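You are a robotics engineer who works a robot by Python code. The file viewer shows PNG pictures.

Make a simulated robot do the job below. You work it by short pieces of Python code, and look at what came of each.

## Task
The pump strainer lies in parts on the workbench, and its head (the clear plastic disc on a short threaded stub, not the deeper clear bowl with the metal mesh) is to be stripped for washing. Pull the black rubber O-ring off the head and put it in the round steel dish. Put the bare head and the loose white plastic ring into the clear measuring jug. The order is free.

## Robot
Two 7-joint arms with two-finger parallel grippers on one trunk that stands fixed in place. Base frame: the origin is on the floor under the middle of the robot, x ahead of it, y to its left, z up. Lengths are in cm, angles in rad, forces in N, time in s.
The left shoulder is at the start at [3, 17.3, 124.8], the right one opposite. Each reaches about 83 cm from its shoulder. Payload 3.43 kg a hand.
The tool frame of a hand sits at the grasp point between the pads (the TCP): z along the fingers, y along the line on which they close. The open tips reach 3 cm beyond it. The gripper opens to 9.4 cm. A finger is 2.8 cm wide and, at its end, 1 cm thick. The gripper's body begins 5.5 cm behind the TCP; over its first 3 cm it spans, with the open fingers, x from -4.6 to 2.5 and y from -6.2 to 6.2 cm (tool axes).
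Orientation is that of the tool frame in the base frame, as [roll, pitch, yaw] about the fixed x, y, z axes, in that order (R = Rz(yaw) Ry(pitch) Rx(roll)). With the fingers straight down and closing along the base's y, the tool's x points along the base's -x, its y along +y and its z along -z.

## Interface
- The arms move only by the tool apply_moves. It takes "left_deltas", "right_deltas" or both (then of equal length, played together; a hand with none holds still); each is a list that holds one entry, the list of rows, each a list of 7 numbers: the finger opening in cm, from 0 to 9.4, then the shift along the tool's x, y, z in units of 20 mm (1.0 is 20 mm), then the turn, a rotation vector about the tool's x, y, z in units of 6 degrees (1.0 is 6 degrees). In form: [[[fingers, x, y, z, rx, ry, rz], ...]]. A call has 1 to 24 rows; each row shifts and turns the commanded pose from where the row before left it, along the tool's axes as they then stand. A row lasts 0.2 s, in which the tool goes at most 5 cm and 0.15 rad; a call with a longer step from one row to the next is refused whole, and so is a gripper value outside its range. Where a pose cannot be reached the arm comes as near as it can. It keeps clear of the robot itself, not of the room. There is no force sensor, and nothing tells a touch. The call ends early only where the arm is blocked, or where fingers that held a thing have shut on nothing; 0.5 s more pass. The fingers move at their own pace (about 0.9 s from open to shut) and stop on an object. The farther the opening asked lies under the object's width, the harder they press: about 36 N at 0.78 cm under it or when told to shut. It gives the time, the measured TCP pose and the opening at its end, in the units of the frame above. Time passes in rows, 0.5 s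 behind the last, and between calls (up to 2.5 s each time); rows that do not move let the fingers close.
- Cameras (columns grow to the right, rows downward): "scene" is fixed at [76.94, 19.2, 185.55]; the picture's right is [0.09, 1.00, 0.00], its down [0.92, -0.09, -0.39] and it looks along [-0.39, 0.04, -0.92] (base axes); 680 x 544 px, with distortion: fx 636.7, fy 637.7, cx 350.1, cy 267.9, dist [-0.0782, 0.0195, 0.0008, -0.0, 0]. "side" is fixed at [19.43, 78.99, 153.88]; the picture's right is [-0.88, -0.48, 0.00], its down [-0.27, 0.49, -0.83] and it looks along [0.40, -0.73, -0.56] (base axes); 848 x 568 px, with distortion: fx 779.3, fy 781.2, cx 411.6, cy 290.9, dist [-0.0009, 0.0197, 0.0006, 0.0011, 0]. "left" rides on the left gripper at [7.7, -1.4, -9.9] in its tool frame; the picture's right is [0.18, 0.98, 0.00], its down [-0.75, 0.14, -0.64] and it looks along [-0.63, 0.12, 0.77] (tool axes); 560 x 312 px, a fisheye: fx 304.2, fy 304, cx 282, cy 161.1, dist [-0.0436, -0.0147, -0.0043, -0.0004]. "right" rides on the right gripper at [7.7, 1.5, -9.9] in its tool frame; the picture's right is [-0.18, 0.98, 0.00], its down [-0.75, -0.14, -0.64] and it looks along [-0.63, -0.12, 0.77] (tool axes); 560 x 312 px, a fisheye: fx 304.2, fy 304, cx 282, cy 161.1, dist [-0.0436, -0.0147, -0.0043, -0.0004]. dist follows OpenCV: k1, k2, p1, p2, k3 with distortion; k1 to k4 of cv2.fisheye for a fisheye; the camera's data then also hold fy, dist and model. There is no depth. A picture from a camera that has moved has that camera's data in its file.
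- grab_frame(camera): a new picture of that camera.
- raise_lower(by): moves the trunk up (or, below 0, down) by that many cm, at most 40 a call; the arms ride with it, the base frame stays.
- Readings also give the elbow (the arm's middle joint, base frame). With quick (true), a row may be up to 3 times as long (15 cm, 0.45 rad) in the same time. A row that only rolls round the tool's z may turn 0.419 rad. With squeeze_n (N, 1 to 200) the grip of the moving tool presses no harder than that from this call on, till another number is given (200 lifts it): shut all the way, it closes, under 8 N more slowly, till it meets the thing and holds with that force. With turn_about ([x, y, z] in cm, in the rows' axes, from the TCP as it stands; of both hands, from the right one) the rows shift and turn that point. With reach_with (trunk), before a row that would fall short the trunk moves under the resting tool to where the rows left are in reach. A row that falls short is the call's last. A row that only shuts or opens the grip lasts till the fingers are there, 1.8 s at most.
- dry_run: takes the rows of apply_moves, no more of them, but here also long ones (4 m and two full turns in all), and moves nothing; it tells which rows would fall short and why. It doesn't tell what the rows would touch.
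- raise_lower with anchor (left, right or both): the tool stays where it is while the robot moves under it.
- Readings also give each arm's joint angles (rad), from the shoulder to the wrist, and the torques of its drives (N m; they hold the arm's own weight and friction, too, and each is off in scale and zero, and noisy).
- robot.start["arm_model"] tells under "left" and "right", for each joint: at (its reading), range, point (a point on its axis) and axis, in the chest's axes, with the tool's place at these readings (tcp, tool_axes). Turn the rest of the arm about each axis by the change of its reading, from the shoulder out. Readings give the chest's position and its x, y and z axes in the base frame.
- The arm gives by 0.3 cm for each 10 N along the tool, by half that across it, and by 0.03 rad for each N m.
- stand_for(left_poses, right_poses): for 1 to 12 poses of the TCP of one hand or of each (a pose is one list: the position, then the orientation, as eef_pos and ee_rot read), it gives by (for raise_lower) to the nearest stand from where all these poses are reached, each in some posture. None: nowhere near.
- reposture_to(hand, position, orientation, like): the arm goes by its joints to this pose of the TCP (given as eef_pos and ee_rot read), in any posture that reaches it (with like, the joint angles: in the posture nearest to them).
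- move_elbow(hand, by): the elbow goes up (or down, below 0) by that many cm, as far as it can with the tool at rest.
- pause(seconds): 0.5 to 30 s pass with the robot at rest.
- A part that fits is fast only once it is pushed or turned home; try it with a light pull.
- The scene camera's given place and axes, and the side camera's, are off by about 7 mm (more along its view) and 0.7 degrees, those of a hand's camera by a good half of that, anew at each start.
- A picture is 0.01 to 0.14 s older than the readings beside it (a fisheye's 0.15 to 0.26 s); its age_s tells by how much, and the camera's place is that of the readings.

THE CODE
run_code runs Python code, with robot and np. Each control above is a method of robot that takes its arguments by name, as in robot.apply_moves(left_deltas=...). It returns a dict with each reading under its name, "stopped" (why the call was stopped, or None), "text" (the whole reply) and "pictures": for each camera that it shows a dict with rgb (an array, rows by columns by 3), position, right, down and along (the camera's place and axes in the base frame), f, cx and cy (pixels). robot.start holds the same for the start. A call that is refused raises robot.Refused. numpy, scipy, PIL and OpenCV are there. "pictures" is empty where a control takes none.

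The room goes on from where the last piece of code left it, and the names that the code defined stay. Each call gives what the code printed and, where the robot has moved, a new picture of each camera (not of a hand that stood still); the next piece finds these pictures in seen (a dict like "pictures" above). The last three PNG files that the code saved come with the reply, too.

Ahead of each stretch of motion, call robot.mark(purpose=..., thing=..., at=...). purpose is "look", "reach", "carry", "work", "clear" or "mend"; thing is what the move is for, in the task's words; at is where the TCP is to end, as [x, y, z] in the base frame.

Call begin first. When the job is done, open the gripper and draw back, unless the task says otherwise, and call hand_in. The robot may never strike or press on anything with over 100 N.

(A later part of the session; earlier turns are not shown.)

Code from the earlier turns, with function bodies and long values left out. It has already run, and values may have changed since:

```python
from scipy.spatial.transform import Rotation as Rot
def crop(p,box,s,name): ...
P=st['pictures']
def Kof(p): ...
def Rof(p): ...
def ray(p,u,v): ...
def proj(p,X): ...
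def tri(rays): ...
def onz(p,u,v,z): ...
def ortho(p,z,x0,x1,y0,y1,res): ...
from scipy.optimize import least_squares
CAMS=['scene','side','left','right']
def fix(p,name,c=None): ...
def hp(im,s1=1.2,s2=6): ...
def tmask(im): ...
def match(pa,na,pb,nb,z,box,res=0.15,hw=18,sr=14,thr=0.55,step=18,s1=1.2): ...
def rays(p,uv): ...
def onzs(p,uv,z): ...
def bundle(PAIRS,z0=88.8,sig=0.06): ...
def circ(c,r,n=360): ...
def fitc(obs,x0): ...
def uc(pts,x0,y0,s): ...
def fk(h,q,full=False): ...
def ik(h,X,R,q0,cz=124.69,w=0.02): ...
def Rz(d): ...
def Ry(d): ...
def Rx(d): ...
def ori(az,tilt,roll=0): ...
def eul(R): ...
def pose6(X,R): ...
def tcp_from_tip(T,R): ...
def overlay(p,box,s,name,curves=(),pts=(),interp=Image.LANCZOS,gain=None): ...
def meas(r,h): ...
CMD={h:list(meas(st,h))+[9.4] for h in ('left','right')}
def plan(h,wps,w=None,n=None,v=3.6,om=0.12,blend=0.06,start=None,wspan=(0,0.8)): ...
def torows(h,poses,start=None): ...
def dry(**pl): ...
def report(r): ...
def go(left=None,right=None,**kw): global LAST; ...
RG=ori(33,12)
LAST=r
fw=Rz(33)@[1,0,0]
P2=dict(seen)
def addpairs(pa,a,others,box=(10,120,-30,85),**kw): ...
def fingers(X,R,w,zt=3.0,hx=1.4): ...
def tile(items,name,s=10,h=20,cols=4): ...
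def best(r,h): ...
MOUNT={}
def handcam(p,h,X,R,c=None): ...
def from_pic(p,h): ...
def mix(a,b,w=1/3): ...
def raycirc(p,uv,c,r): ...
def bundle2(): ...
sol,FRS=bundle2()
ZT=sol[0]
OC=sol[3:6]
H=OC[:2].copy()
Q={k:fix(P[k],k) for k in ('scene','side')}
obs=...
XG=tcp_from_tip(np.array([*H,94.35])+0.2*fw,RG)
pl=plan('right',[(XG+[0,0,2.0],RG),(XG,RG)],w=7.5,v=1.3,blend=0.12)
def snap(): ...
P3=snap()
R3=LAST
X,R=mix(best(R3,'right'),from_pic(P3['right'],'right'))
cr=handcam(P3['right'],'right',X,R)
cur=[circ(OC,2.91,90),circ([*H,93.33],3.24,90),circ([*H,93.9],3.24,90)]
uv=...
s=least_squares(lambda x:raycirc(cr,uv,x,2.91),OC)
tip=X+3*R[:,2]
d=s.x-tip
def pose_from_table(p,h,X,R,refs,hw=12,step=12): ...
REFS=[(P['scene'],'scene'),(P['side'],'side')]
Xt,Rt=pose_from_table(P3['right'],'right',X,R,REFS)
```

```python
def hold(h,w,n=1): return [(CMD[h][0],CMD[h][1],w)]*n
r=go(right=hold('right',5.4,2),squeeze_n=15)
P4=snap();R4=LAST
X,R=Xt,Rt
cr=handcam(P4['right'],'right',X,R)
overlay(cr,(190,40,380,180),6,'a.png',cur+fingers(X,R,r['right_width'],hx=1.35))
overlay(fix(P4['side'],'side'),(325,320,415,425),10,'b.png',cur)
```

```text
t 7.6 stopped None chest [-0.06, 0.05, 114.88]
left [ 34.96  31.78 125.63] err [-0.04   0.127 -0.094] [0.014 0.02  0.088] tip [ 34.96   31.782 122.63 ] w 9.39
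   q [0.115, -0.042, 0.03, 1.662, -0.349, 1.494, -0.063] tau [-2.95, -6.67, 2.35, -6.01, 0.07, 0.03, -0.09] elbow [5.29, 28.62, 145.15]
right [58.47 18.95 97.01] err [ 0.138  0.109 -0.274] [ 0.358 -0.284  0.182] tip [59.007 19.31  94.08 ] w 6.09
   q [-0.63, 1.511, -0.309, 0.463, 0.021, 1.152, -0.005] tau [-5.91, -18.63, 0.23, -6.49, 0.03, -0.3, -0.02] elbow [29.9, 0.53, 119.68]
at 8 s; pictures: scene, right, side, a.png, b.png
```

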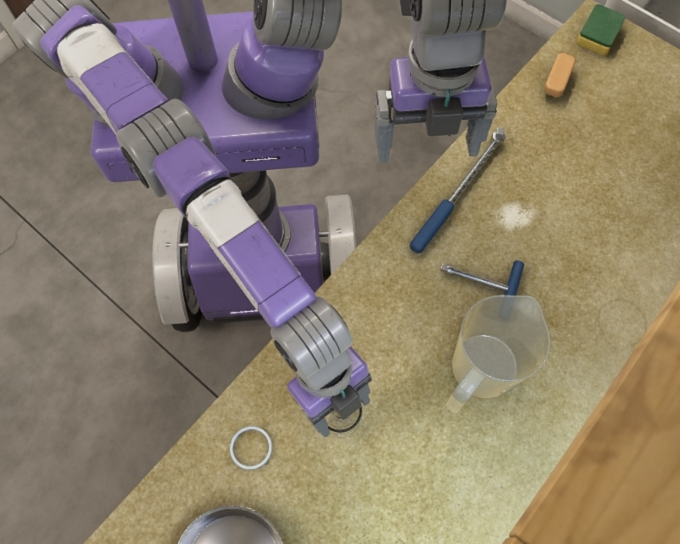

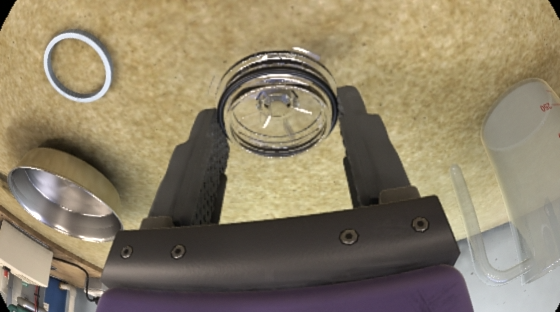

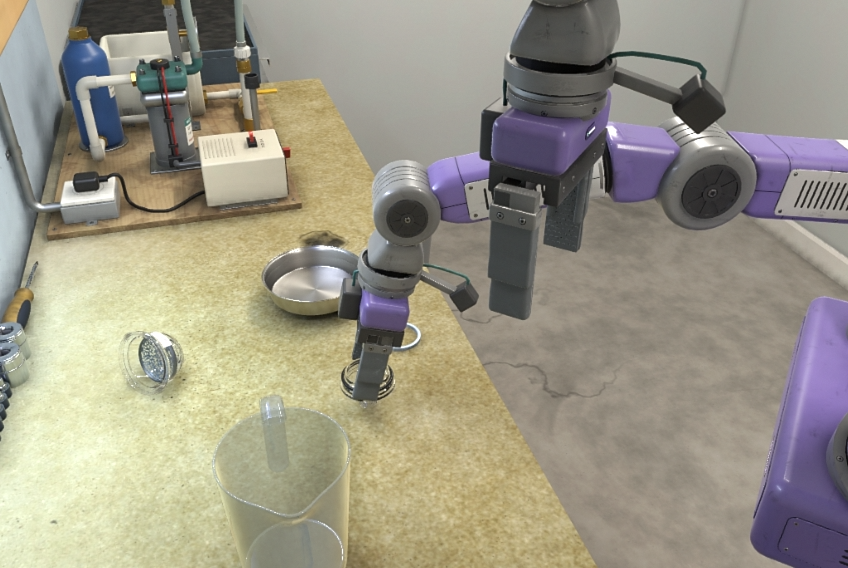

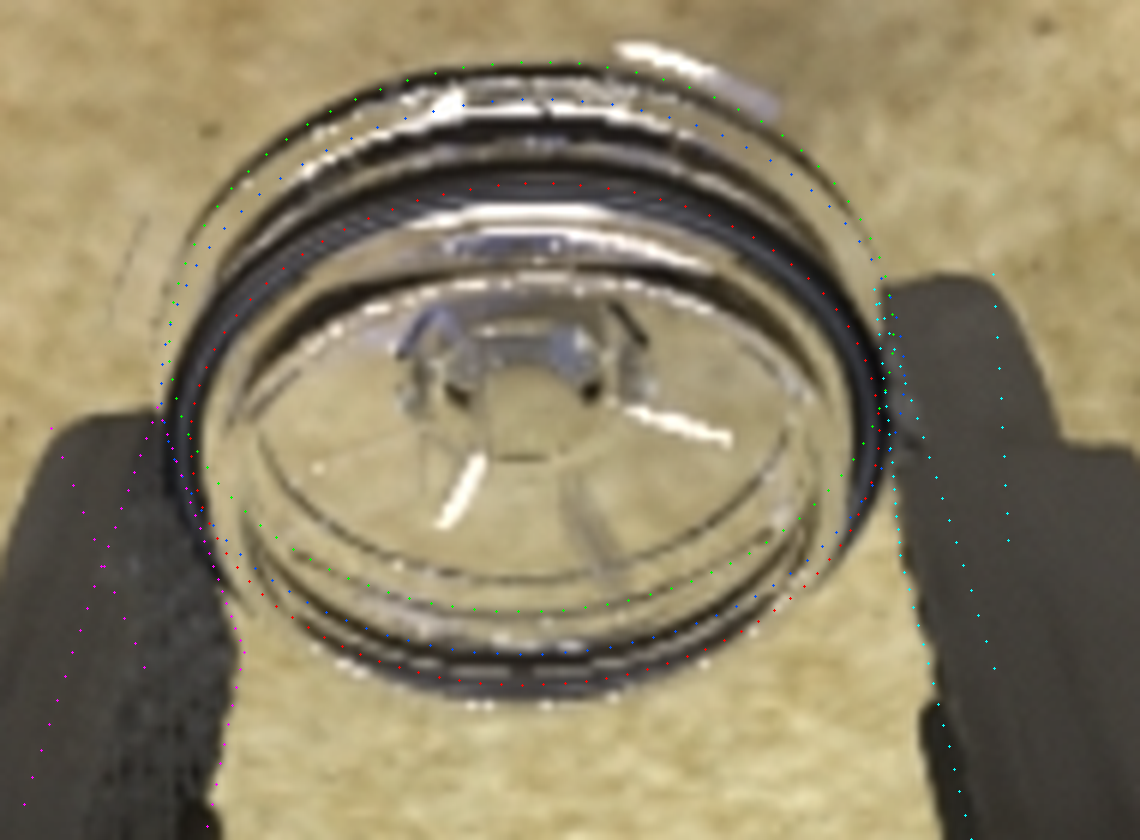

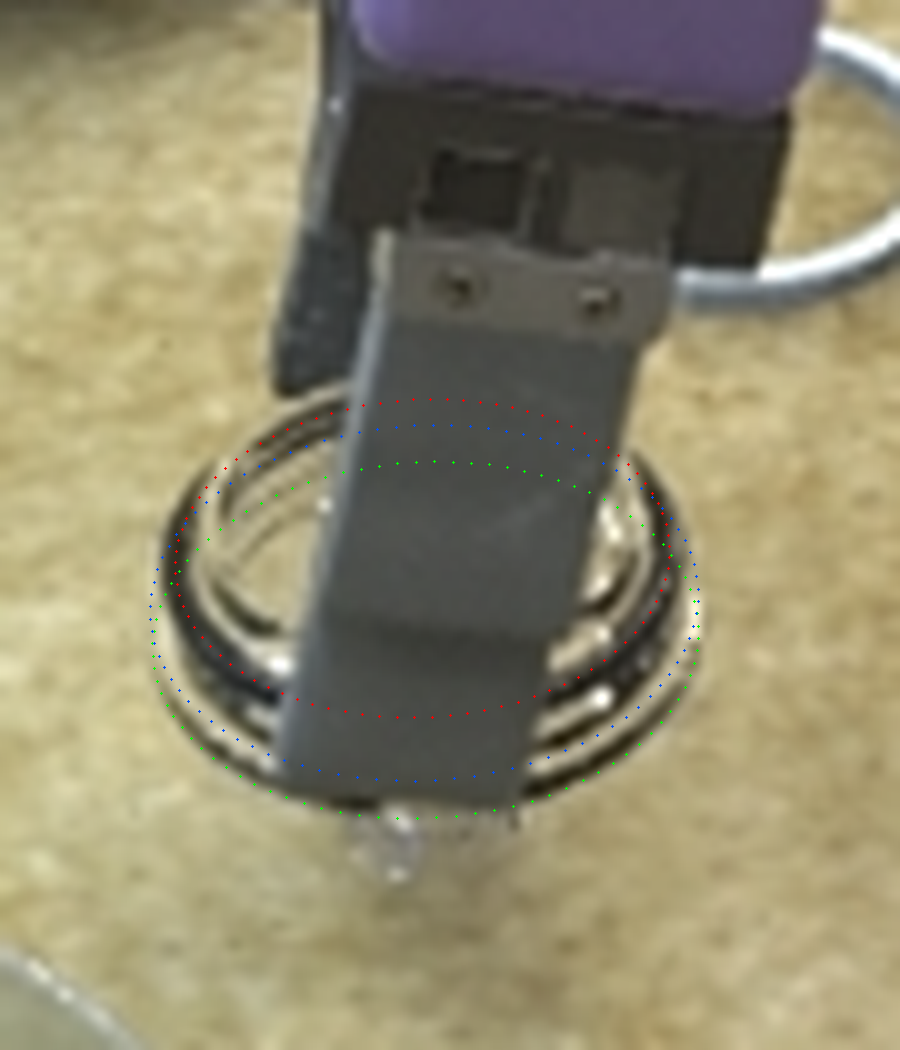

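```python
CMD['right'][0],CMD['right'][1]=mix(best(R4,'right'),from_pic(P4['right'],'right'))
CMD['right'][0],CMD['right'][1]=pose_from_table(P4['right'],'right',CMD['right'][0],CMD['right'][1],REFS)
XR,RR=CMD['right'][:2];ring_t=RR.T@(OC-XR);ax_t=RR.T@np.array([0,0,1.]);print(ring_t,ax_t)
def sim(h,pl,every=3,cz=None):
    q=np.array(LAST[h+'_joint angles']);cz=cz or LAST['chest position'][2]
    for i,(x,r_,w) in enumerate(pl):
        q,e=ik(h,x,r_,q,cz)
        if i%every==0 or i==len(pl)-1:
            pts=fk(h,q,True)[2]+[0,0,cz];print(i,round(e,2),q.round(2),'tcp',x.round(1),'elb',pts[3].round(1),'wr',pts[5].round(1),'cam',(x+r_@MOUNT[h][0]).round(1))
S=np.array([56.5,13.5,105.])
for az in (-35,-50):
    RL=ori(az,90);XL=S-RL[:,2]*1.8
    pl=plan('left',[(XL-6*RL[:,2],RL)],w=4.5);print(az,len(pl));sim('left',pl)
    XH=S+[0,0,3.4]-RR@ring_t
    pr=plan('right',[(XR+[-0.3,-0.2,4],RR),(XH,RR)],n=len(pl))
    dry(left=pl,right=pr)
sim('right',pr)
```

```text
n 48 dx [-0.029 -0.049  0.116 -0.001 -0.     0.001] med 0.00988022830948223
[ 0.32  -0.019  2.737] [-0.214  0.001 -0.977]
-35 16
0 0.0 [ 0.11 -0.05  0.03  1.69 -0.34  1.46 -0.07] tcp [ 35.2  31.4 125.4] elb [  4.9  28.6 145.3] wr [ 34.7  31.5 145.9] cam [ 27.3  30.1 135.1]
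3 0.0 [ 0.11 -0.13 -0.02  1.93 -0.21  1.   -0.21] tcp [ 38.2  28.8 121.4] elb [  2.4  28.5 145.3] wr [ 31.9  31.1 140.7] cam [ 27.7  29.1 128.4]
6 0.0 [ 0.03 -0.13 -0.19  2.19  0.17  0.48 -0.68] tcp [ 41.5  25.8 116.9] elb [  2.4  29.1 145.1] wr [ 29.7  30.9 132.8] cam [ 29.4  27.9 120. ]
9 0.0 [-0.03  0.06 -0.4   2.35  1.71  0.49 -2.38] tcp [ 44.7  22.8 112.4] elb [  8.3  29.4 144.5] wr [ 29.2  30.8 123.1] cam [ 32.6  26.3 111.2]
12 0.0 [ 0.1   0.44 -0.39  2.34  2.08  1.11 -2.95] tcp [ 48.   19.9 107.9] elb [ 19.6  29.6 139.9] wr [ 30.9  30.3 112.2] cam [ 37.4  24.1 102.5]
15 0.0 [-0.1   0.81 -0.66  2.21  2.19  1.62 -2.98] tcp [ 50.1  18.  105. ] elb [ 28.4  23.9 134. ] wr [ 33.3  29.7 105. ] cam [41.2 22.5 97.3]
every row is in reach
-50 17
0 0.0 [ 0.12 -0.05  0.03  1.68 -0.34  1.46 -0.07] tcp [ 35.3  31.5 125.4] elb [  5.   28.6 145.2] wr [ 34.8  31.6 145.9] cam [ 27.3  30.2 135.1]
3 0.0 [ 0.13 -0.1  -0.04  1.88 -0.16  1.06 -0.29] tcp [ 38.2  29.3 121.7] elb [  3.2  28.6 145.3] wr [ 32.6  32.3 141.1] cam [ 28.   30.2 129. ]
6 0.0 [ 0.11 -0.08 -0.17  2.08  0.26  0.66 -0.83] tcp [ 41.6  26.8 117.5] elb [  3.8  29.1 145.1] wr [ 31.3  33.4 133.9] cam [ 30.   30.  121.2]
9 0.0 [ 0.2   0.09 -0.23  2.19  1.17  0.62 -1.91] tcp [ 44.9  24.3 113.3] elb [  8.9  30.1 144.1] wr [ 31.6  34.6 125. ] cam [ 33.3  29.4 113. ]
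12 0.0 [ 0.34  0.39 -0.18  2.15  1.62  0.97 -2.59] tcp [ 48.2  21.9 109.1] elb [ 17.3  32.5 139.8] wr [ 34.   35.3 115. ] cam [ 38.2  28.1 104.8]
15 0.0 [ 0.44  0.7  -0.1   1.97  1.67  1.27 -2.87] tcp [ 51.2  19.7 105.3] elb [ 24.1  34.6 132.4] wr [ 37.9  35.2 105.8] cam [43.5 26.3 97.8]
16 0.0 [ 0.44  0.73 -0.09  1.95  1.67  1.29 -2.88] tcp [ 51.5  19.5 105. ] elb [ 24.6  34.8 131.7] wr [ 38.3  35.1 105. ] cam [44.  26.1 97.3]
every row is in reach
0 0.0 [-0.63  1.5  -0.31  0.49  0.02  1.15 -0.01] tcp [58.4 18.9 97.5] elb [ 29.7   0.2 120.3] wr [ 54.8  16.4 117.6] cam [ 49.6  14.8 105.6]
3 0.0 [-0.65  1.44 -0.31  0.51  0.02  1.18 -0.01] tcp [ 58.2  18.8 100.3] elb [ 29.5  -0.  122. ] wr [ 54.6  16.3 120.3] cam [ 49.4  14.7 108.3]
6 0.0 [-0.67  1.34 -0.31  0.62  0.02  1.17 -0.02] tcp [ 57.8  17.7 103.1] elb [ 28.9  -0.8 125.2] wr [ 54.2  15.3 123.2] cam [ 48.9  13.6 111.2]
9 0.0 [-0.69  1.24 -0.32  0.73  0.01  1.16 -0.03] tcp [ 57.3  16.3 105.8] elb [ 28.2  -1.8 128.2] wr [ 53.6  13.8 125.9] cam [ 48.4  12.2 113.9]
12 0.0 [-0.7   1.16 -0.32  0.81  0.01  1.17 -0.05] tcp [ 56.8  14.8 108.5] elb [ 27.4  -3.  130.7] wr [ 53.1  12.3 128.6] cam [ 47.9  10.7 116.6]
15 0.0 [-0.7   1.09 -0.33  0.85  0.    1.19 -0.06] tcp [ 56.3  13.5 110.9] elb [ 26.7  -4.  132.5] wr [ 52.7  11.  131. ] cam [ 47.4   9.4 119. ]
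16 0.0 [-0.7   1.08 -0.33  0.86  0.    1.19 -0.06] tcp [ 56.3  13.4 111.1] elb [ 26.7  -4.  132.6] wr [ 52.6  10.9 131.2] cam [ 47.4   9.3 119.2]
at 8 s; pictures: scene, side
```

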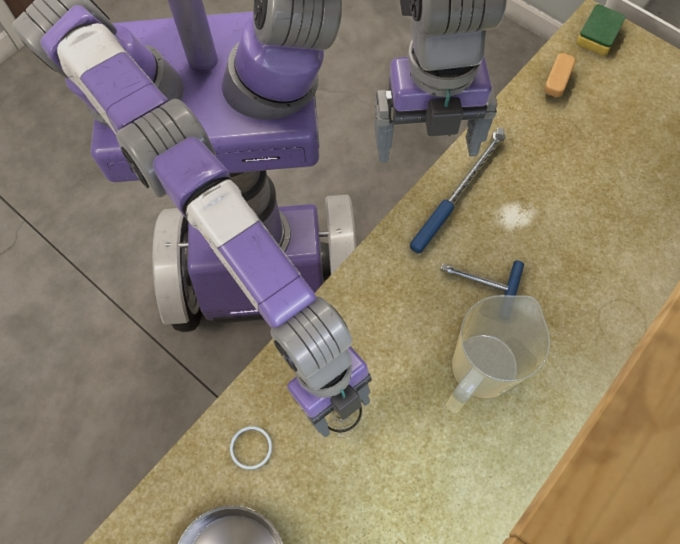

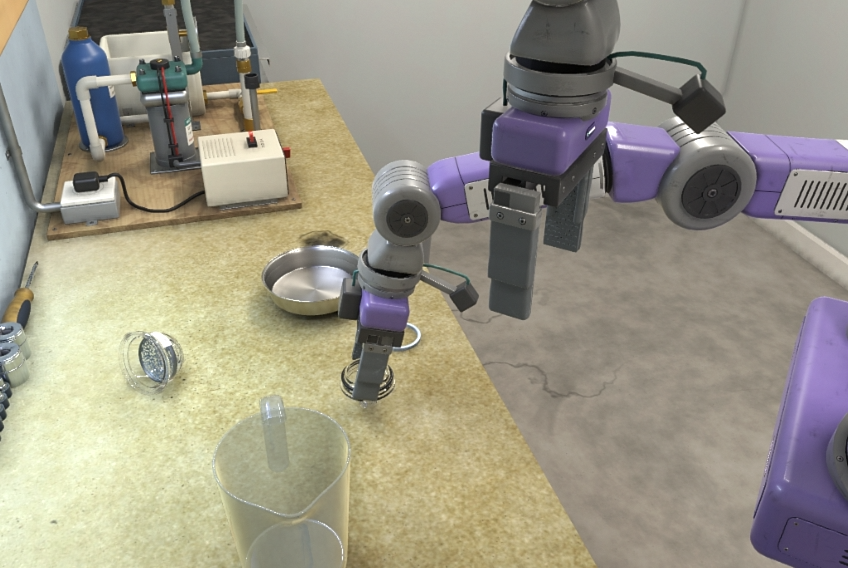

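```python
S=np.array([56.5,12.5,107.])
RL=ori(-50,90);XL=S-RL[:,2]*1.8
XH=S+[0,0,3.4]-RR@ring_t
pl=plan('left',[(XL-12*RL[:,2]+[0,0,2],ori(-46,80)),(XL-6.5*RL[:,2],RL)],w=4.5,om=0.11)
pr=plan('right',[(XR+[-0.3,-0.2,4],RR),(XH,RR)],n=13);pr=pr+[pr[-1]]*(len(pl)-len(pr))
sim('left',pl)
fin=plan('left',[(XL,RL)],start=pl[-1],n=3)
d=dry(left=pl+fin,right=pr+[pr[-1]]*3)
if 'every row' in d['text']:
    robot.mark(purpose='carry',thing='head with its O-ring, lifted to the left hand',at=[float(a) for a in XH])
    r=go(left=pl,right=pr)
    P5=snap();R5=LAST
```

```text
0 0.0 [ 0.12 -0.05  0.03  1.68 -0.34  1.46 -0.07] tcp [ 35.2  31.5 125.5] elb [  5.   28.6 145.2] wr [ 34.8  31.6 146. ] cam [ 27.3  30.2 135.2]
3 0.0 [ 0.13 -0.11 -0.03  1.86 -0.2   1.12 -0.27] tcp [ 37.4  30.  122.5] elb [  2.9  28.6 145.3] wr [ 32.4  32.4 142.2] cam [ 27.4  30.6 130.1]
6 0.0 [ 0.11 -0.13 -0.16  2.03  0.1   0.77 -0.68] tcp [ 40.   28.3 119.1] elb [  2.3  28.9 145.2] wr [ 30.6  33.8 136.5] cam [ 28.5  31.1 123.8]
9 0.0 [ 0.07 -0.04 -0.33  2.16  0.76  0.6  -1.5 ] tcp [ 42.5  26.6 115.8] elb [  4.9  29.6 144.8] wr [ 30.   35.3 129.5] cam [ 30.8  31.2 117. ]
12 0.0 [ 0.19  0.17 -0.35  2.2   1.4   0.83 -2.33] tcp [ 45.   24.9 112.5] elb [ 11.2  30.7 143.3] wr [ 30.9  36.6 121.4] cam [ 34.2  30.9 110. ]
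15 0.0 [ 0.31  0.45 -0.28  2.12  1.62  1.17 -2.75] tcp [ 47.9  22.5 109.1] elb [ 19.   32.6 138.6] wr [ 33.9  36.9 112.9] cam [ 39.1  29.5 103.4]
18 0.0 [ 0.34  0.68 -0.19  1.99  1.71  1.33 -2.86] tcp [ 51.2  18.9 107. ] elb [ 24.3  33.  133.6] wr [ 38.   34.5 107. ] cam [43.7 25.5 99.3]
every row is in reach
t 11.9 stopped None chest [-0.07, 0.05, 114.88]
left [ 51.09  18.94 106.94] err [-0.075  0.082 -0.06 ] [ 0.116  0.372 -0.087] tip [ 53.015  16.639 106.923] w 4.49
   q [0.298, 0.674, -0.246, 1.997, 1.717, 1.356, -2.848] tau [-5.56, -13.66, 1.65, -3.06, 0.47, 1.07, -0.11] elbow [24.4, 32.23, 133.54]
right [ 56.24  12.35 113.08] err [-0.024 -0.014 -0.062] [ 0.12  -0.033 -0.046] tip [ 56.777  12.71  110.15 ] w 6.09
   q [-0.695, 1.051, -0.318, 0.848, -0.014, 1.225, -0.068] tau [-5.5, -16.25, 0.51, -6.44, 0.03, -0.32, 0.0] elbow [26.65, -4.59, 133.48]
at 12 s; pictures: scene, right, left, side
```

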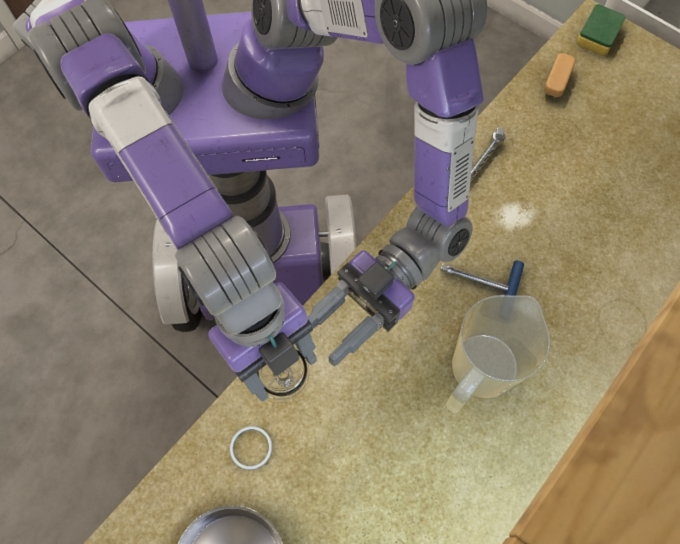

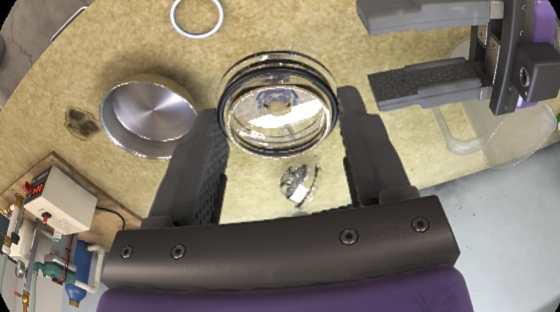

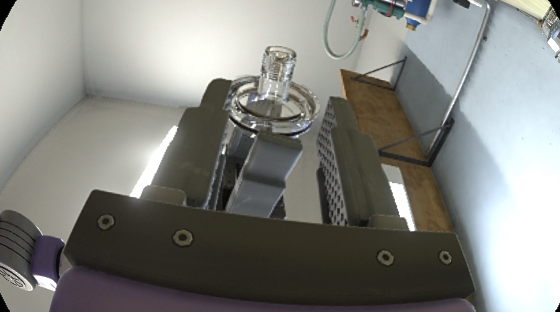

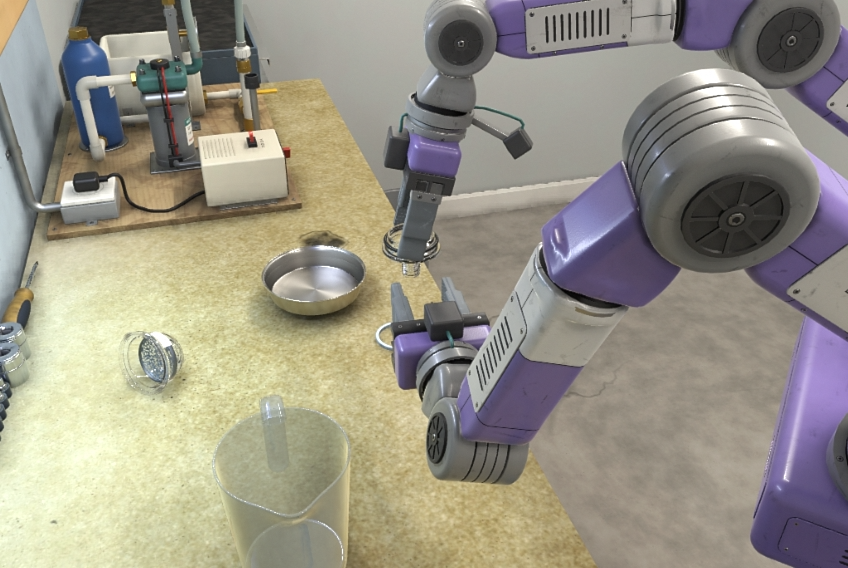

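```python
def est(r,Pn,h): return mix(best(r,h),from_pic(Pn[h],h))
XRn,RRn=est(R5,P5,'right');XLn,RLn=est(R5,P5,'left')
oc=XRn+RRn@ring_t;print('ring',oc,'left',XLn,'ring in left tool',RLn.T@(oc-XLn))
def headc(oc): return [circ(oc,2.91,70),circ(oc-[0,0,1.24],3.24,70),circ(oc-[0,0,4.57],1.0,30),circ(oc-[0,0,1.24],1.0,30),circ(oc-[0,0,2.05],1.0,30)]
cl=handcam(P5['left'],'left',XLn,RLn)
overlay(cl,(205,35,345,165),8,'a.png')
overlay(cl,(205,35,345,165),8,'b.png',headc(oc)+fingers(XRn,RRn,6.09,hx=1.35)+fingers(XLn,RLn,4.49,hx=1.35))
overlay(handcam(P5['right'],'right',XRn,RRn),(190,0,460,180),4,'c.png',headc(oc)+fingers(XLn,RLn,4.49,hx=1.35))
```

```text
ring [ 56.533  12.442 110.304] left [ 50.988  18.942 107.009] ring in left tool [-3.344  0.071  8.524]
at 12 s; pictures: a.png, b.png, c.png
```

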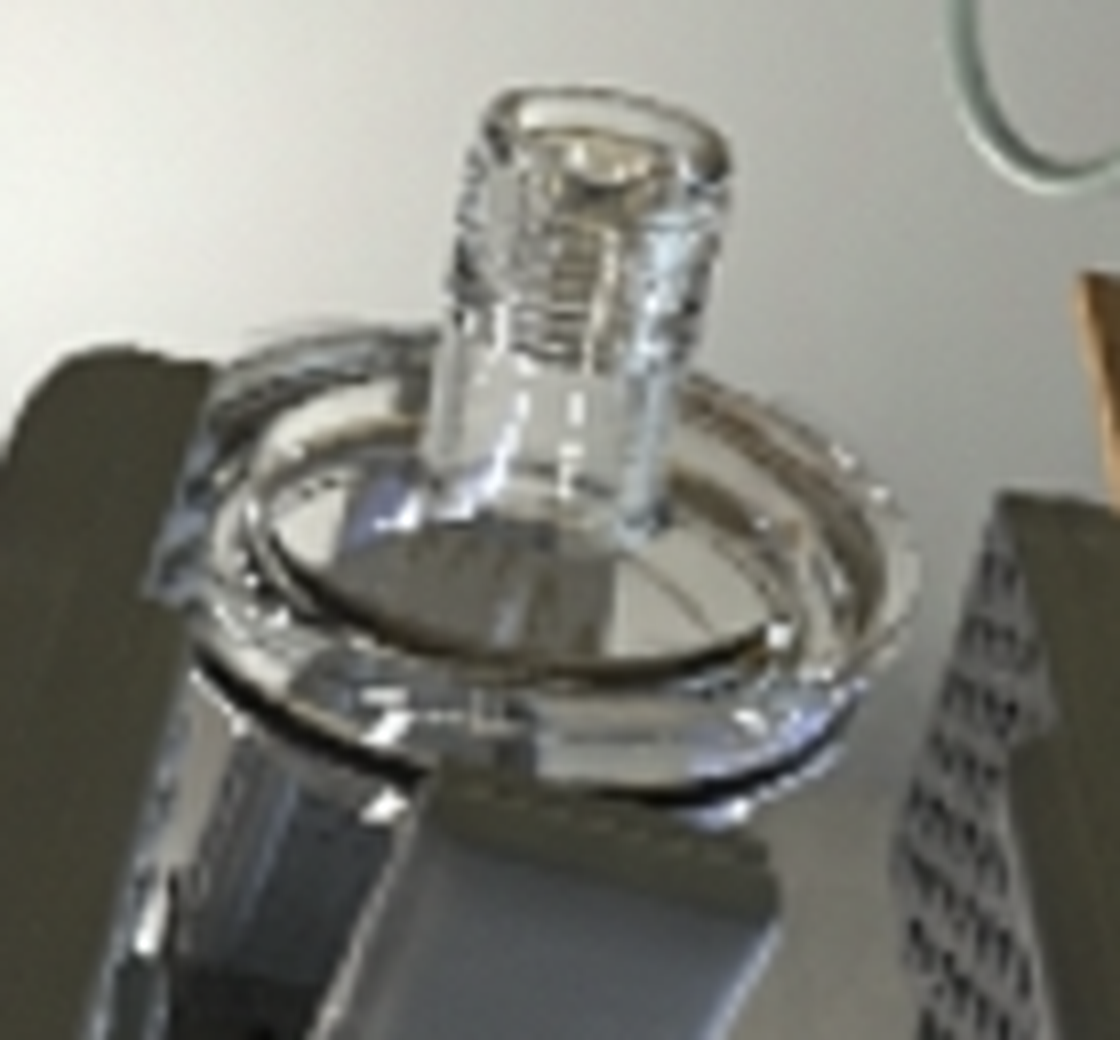

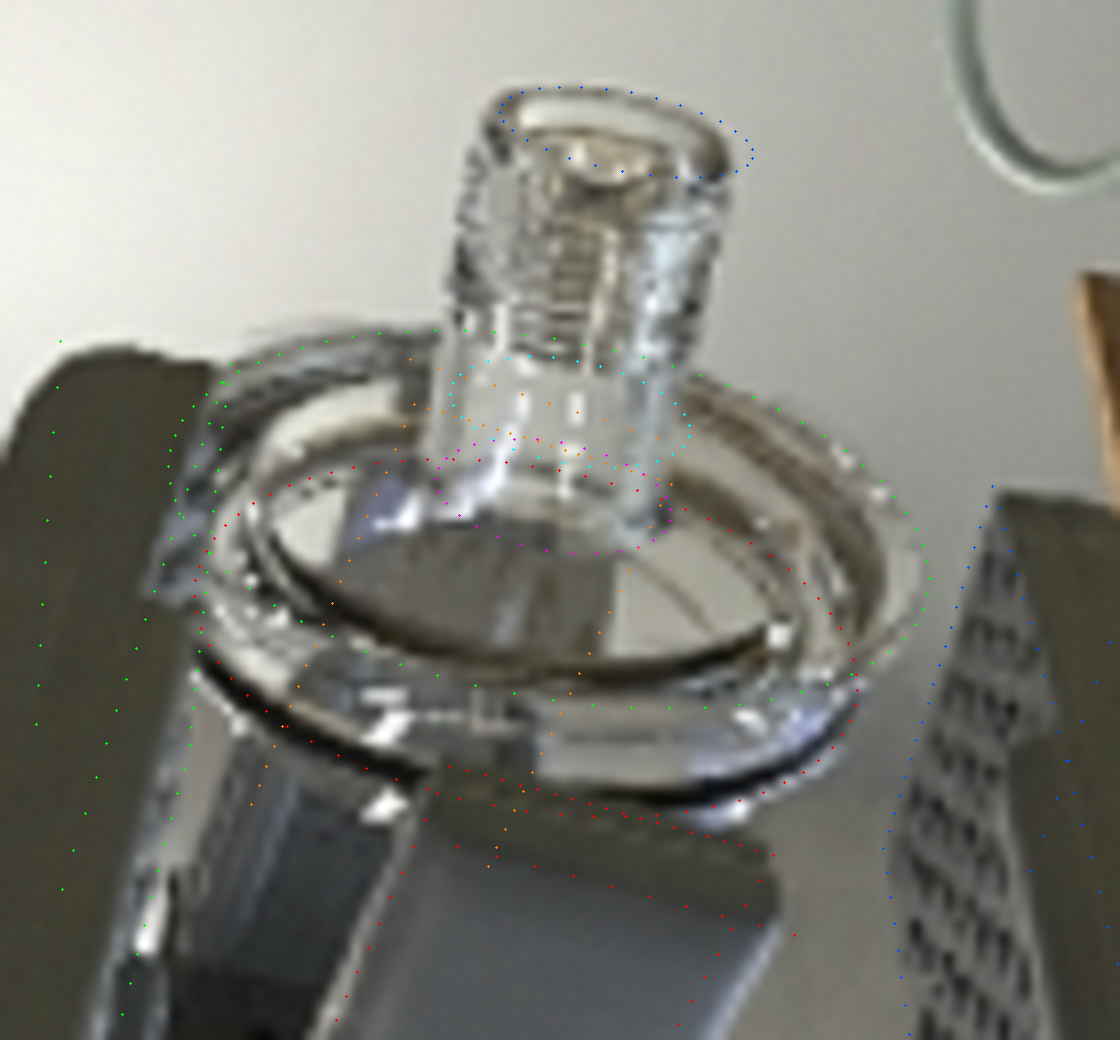

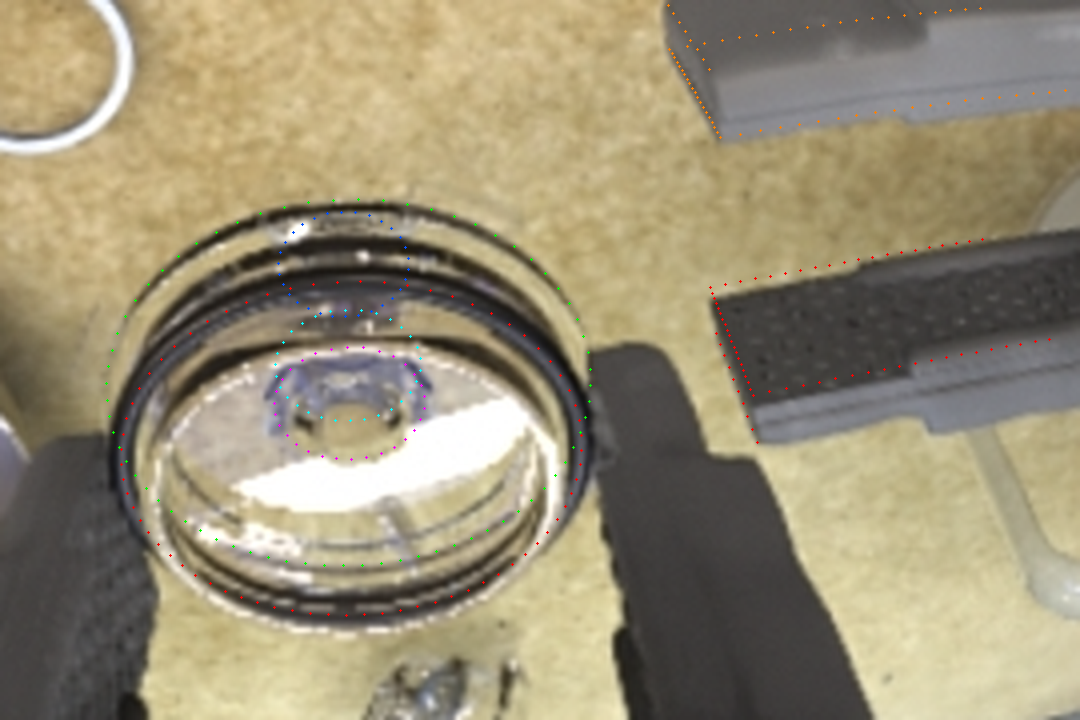

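```python
CMD['left'][0],CMD['left'][1]=XLn,RLn
CMD['right'][0],CMD['right'][1]=XRn,RRn
XL=XLn+RLn@np.array([-0.2,-0.04,6.7])
robot.mark(purpose='reach',thing="head's threaded stub",at=[float(a) for a in XL])
pl=plan('left',[(XL,RL)],w=3.6,v=1.6)
r=go(left=pl)
P6=snap();R6=LAST
XLn,RLn=est(R6,P6,'left');print('ring in left tool',RLn.T@(oc-XLn))
cl=handcam(P6['left'],'left',XLn,RLn)
overlay(cl,(180,55,370,225),6,'b.png',headc(oc)+fingers(XLn,RLn,r['left_width'],hx=1.35))
```

```text
t 13.5 stopped None chest [-0.05, 0.05, 114.88]
left [ 55.5   13.7  107.11] err [ 0.242 -0.078 -0.061] [-0.002 -0.16  -0.077] tip [ 57.425  11.399 107.115] w 3.57
   q [0.206, 0.752, -0.173, 1.901, 1.84, 1.253, -2.847] tau [-5.6, -14.05, 2.19, -3.75, 0.48, 1.14, -0.09] elbow [27.06, 30.05, 132.89]
right [ 56.25  12.35 113.07] err [-0.046  0.044  0.024] [ 0.099 -0.01  -0.012] tip [ 56.787  12.71  110.14 ] w 6.09
   q [-0.695, 1.051, -0.318, 0.848, -0.014, 1.225, -0.068] tau [-5.55, -16.56, 0.49, -6.52, 0.05, -0.28, -0.01] elbow [26.65, -4.59, 133.48]
ring in left tool [-3.16   0.028  1.649]
at 14 s; pictures: scene, left, side, b.png
```

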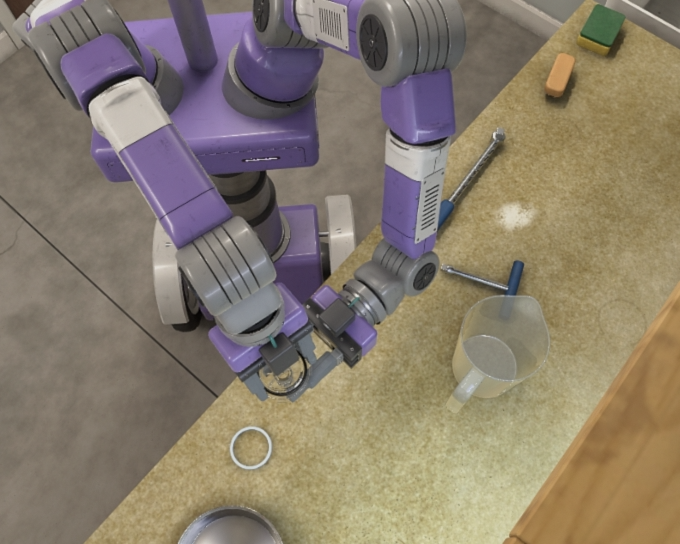

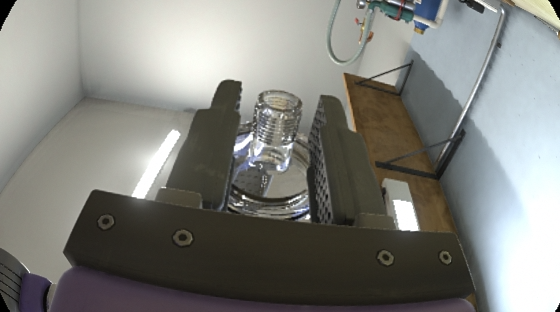

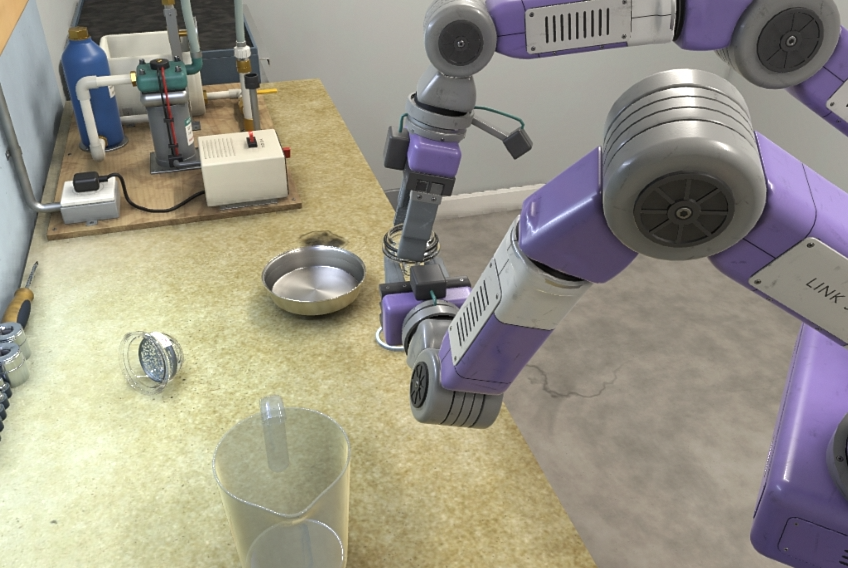

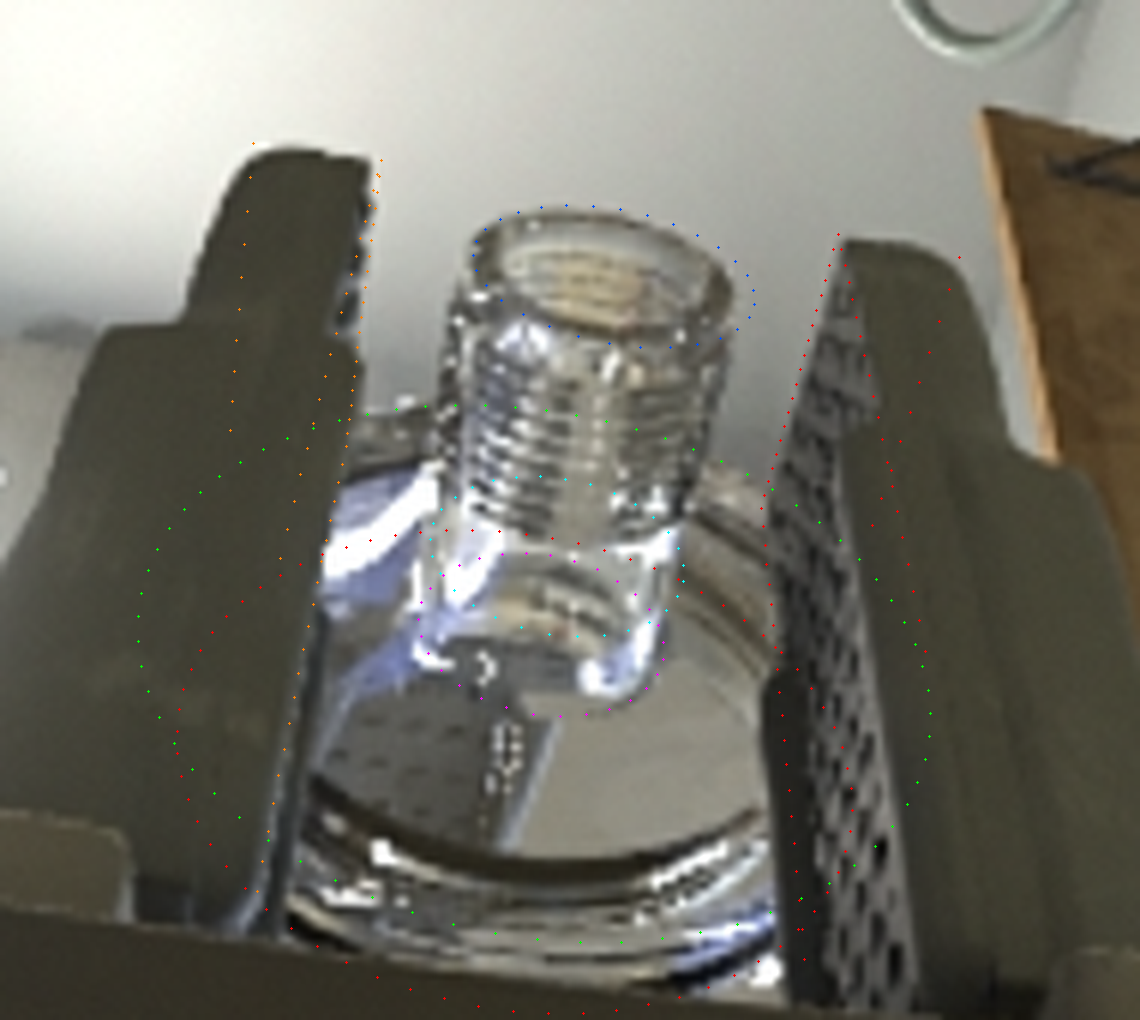

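```python
r=go(left=hold('left',0.0,2),squeeze_n=200)
P7=snap();R7=LAST
overlay(P7['right'],(190,30,380,180),6,'a.png')
```

```text
t 15.1 stopped None chest [-0.06, 0.05, 114.88]
left [ 55.49  13.58 107.09] err [ 0.232 -0.198 -0.081] [ 0.202 -0.08  -0.019] tip [ 57.418  11.281 107.085] w 1.93
   q [0.204, 0.749, -0.175, 1.904, 1.841, 1.25, -2.845] tau [-6.83, -16.98, 3.58, -4.76, 0.71, 2.49, -0.1] elbow [26.99, 29.93, 132.91]
right [ 56.32  12.2  113.29] err [ 0.024 -0.106  0.244] [ 0.021 -0.198 -0.049] tip [ 56.866  12.555 110.362] w 6.07
   q [-0.698, 1.047, -0.319, 0.845, -0.014, 1.227, -0.065] tau [-4.69, -13.61, 0.41, -4.69, 0.02, 0.08, -0.04] elbow [26.54, -4.47, 133.49]
at 15 s; pictures: scene, right, left, side, a.png
```

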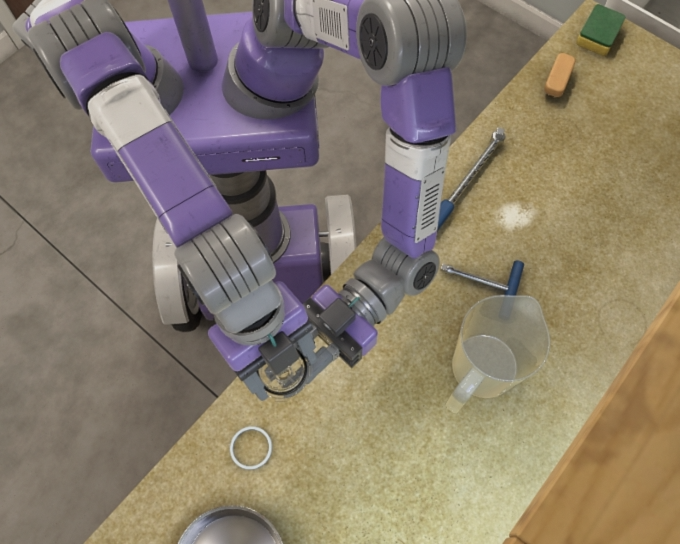

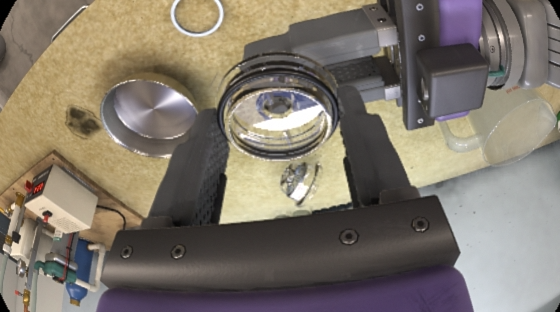

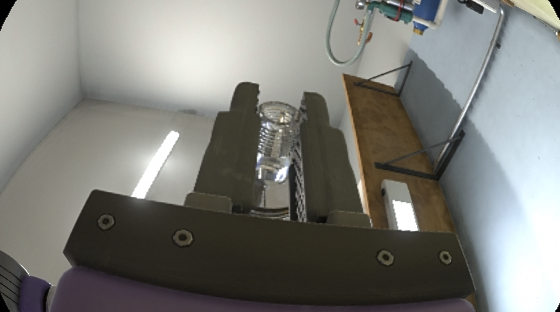

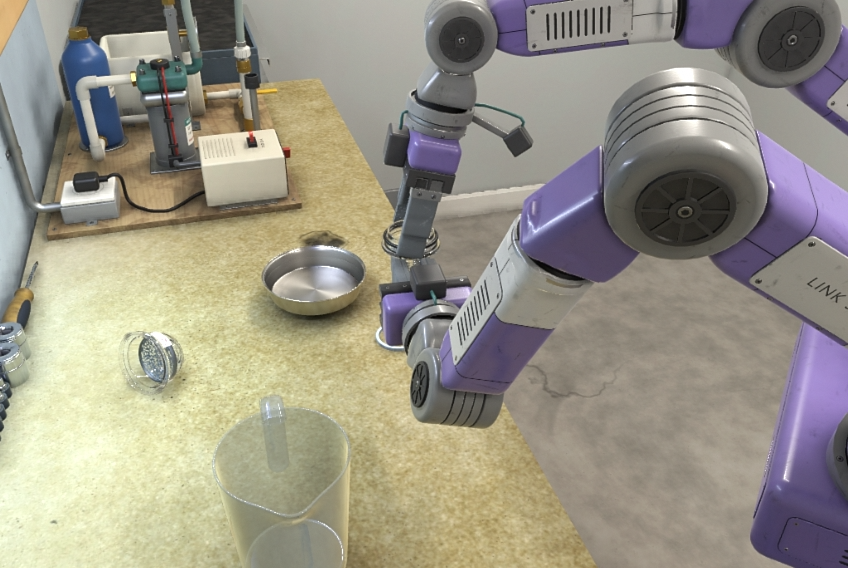

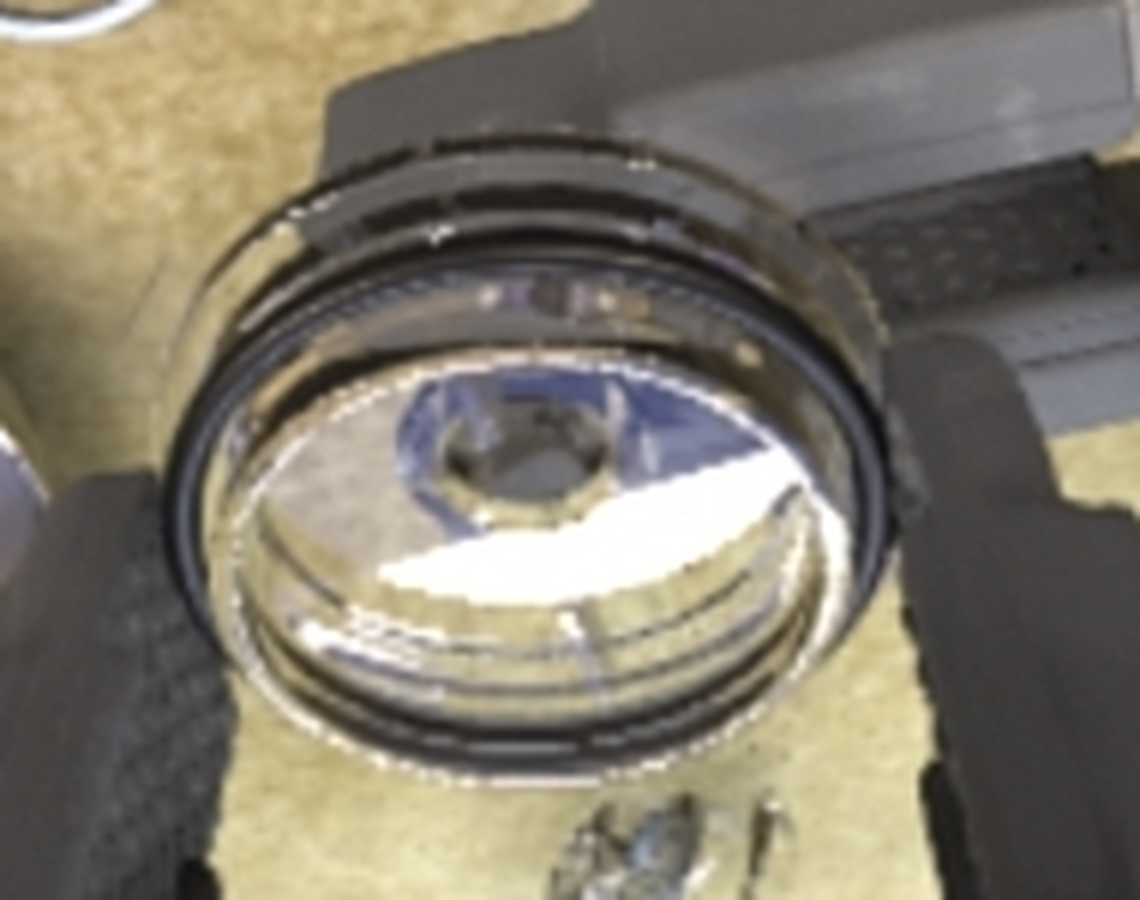

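```python
XLn,RLn=est(R7,P7,'left');XRn,RRn=est(R7,P7,'right')
cr=handcam(P7['right'],'right',XRn,RRn)
uv=uc([(183,500),(200,420),(260,345),(370,280),(540,248),(700,278),(800,345),(855,420),(871,500),(850,595),(200,600)],190,30,6)
s=least_squares(lambda x:raycirc(cr,uv,x,2.91),oc);print(s.x,s.fun,'ring in right tool',RRn.T@(s.x-XRn),'left tool',RLn.T@(s.x-XLn))
oc2=s.x
cl=handcam(P7['left'],'left',XLn,RLn)
overlay(cl,(180,55,370,225),6,'b.png',headc(oc2)+fingers(XLn,RLn,r['left_width'],hx=1.35))
def wrench(h,ra,rb):
    q=rb[h+'_joint angles'];X,R,pts,axs=fk(h,q,True);X=X+2.5*R[:,2]
    J=np.array([np.r_[np.cross(a,(X-p)/100),a] for a,p in zip(axs,pts)])
    dt=np.array(rb[h+'_joint torques'])-np.array(ra[h+'_joint torques'])
    return -np.linalg.lstsq(J,dt,rcond=None)[0]
print(wrench('left',R6,R7),wrench('right',R6,R7))
overlay(P7['side'],(370,190,470,300),9,'c.png')
```

```text
[ 56.504  12.427 110.762] [ 0.037 -0.007 -0.006 -0.004 -0.018 -0.021  0.017  0.02   0.023 -0.037
 -0.015] ring in right tool [ 0.316 -0.025  2.603] left tool [-3.62   0.006  1.663]
[ 1.297  0.135 -6.368 -0.119 -0.074 -0.079] [ 0.164  0.008  4.903  0.086 -0.043 -0.01 ]
at 15 s; pictures: b.png, c.png
```

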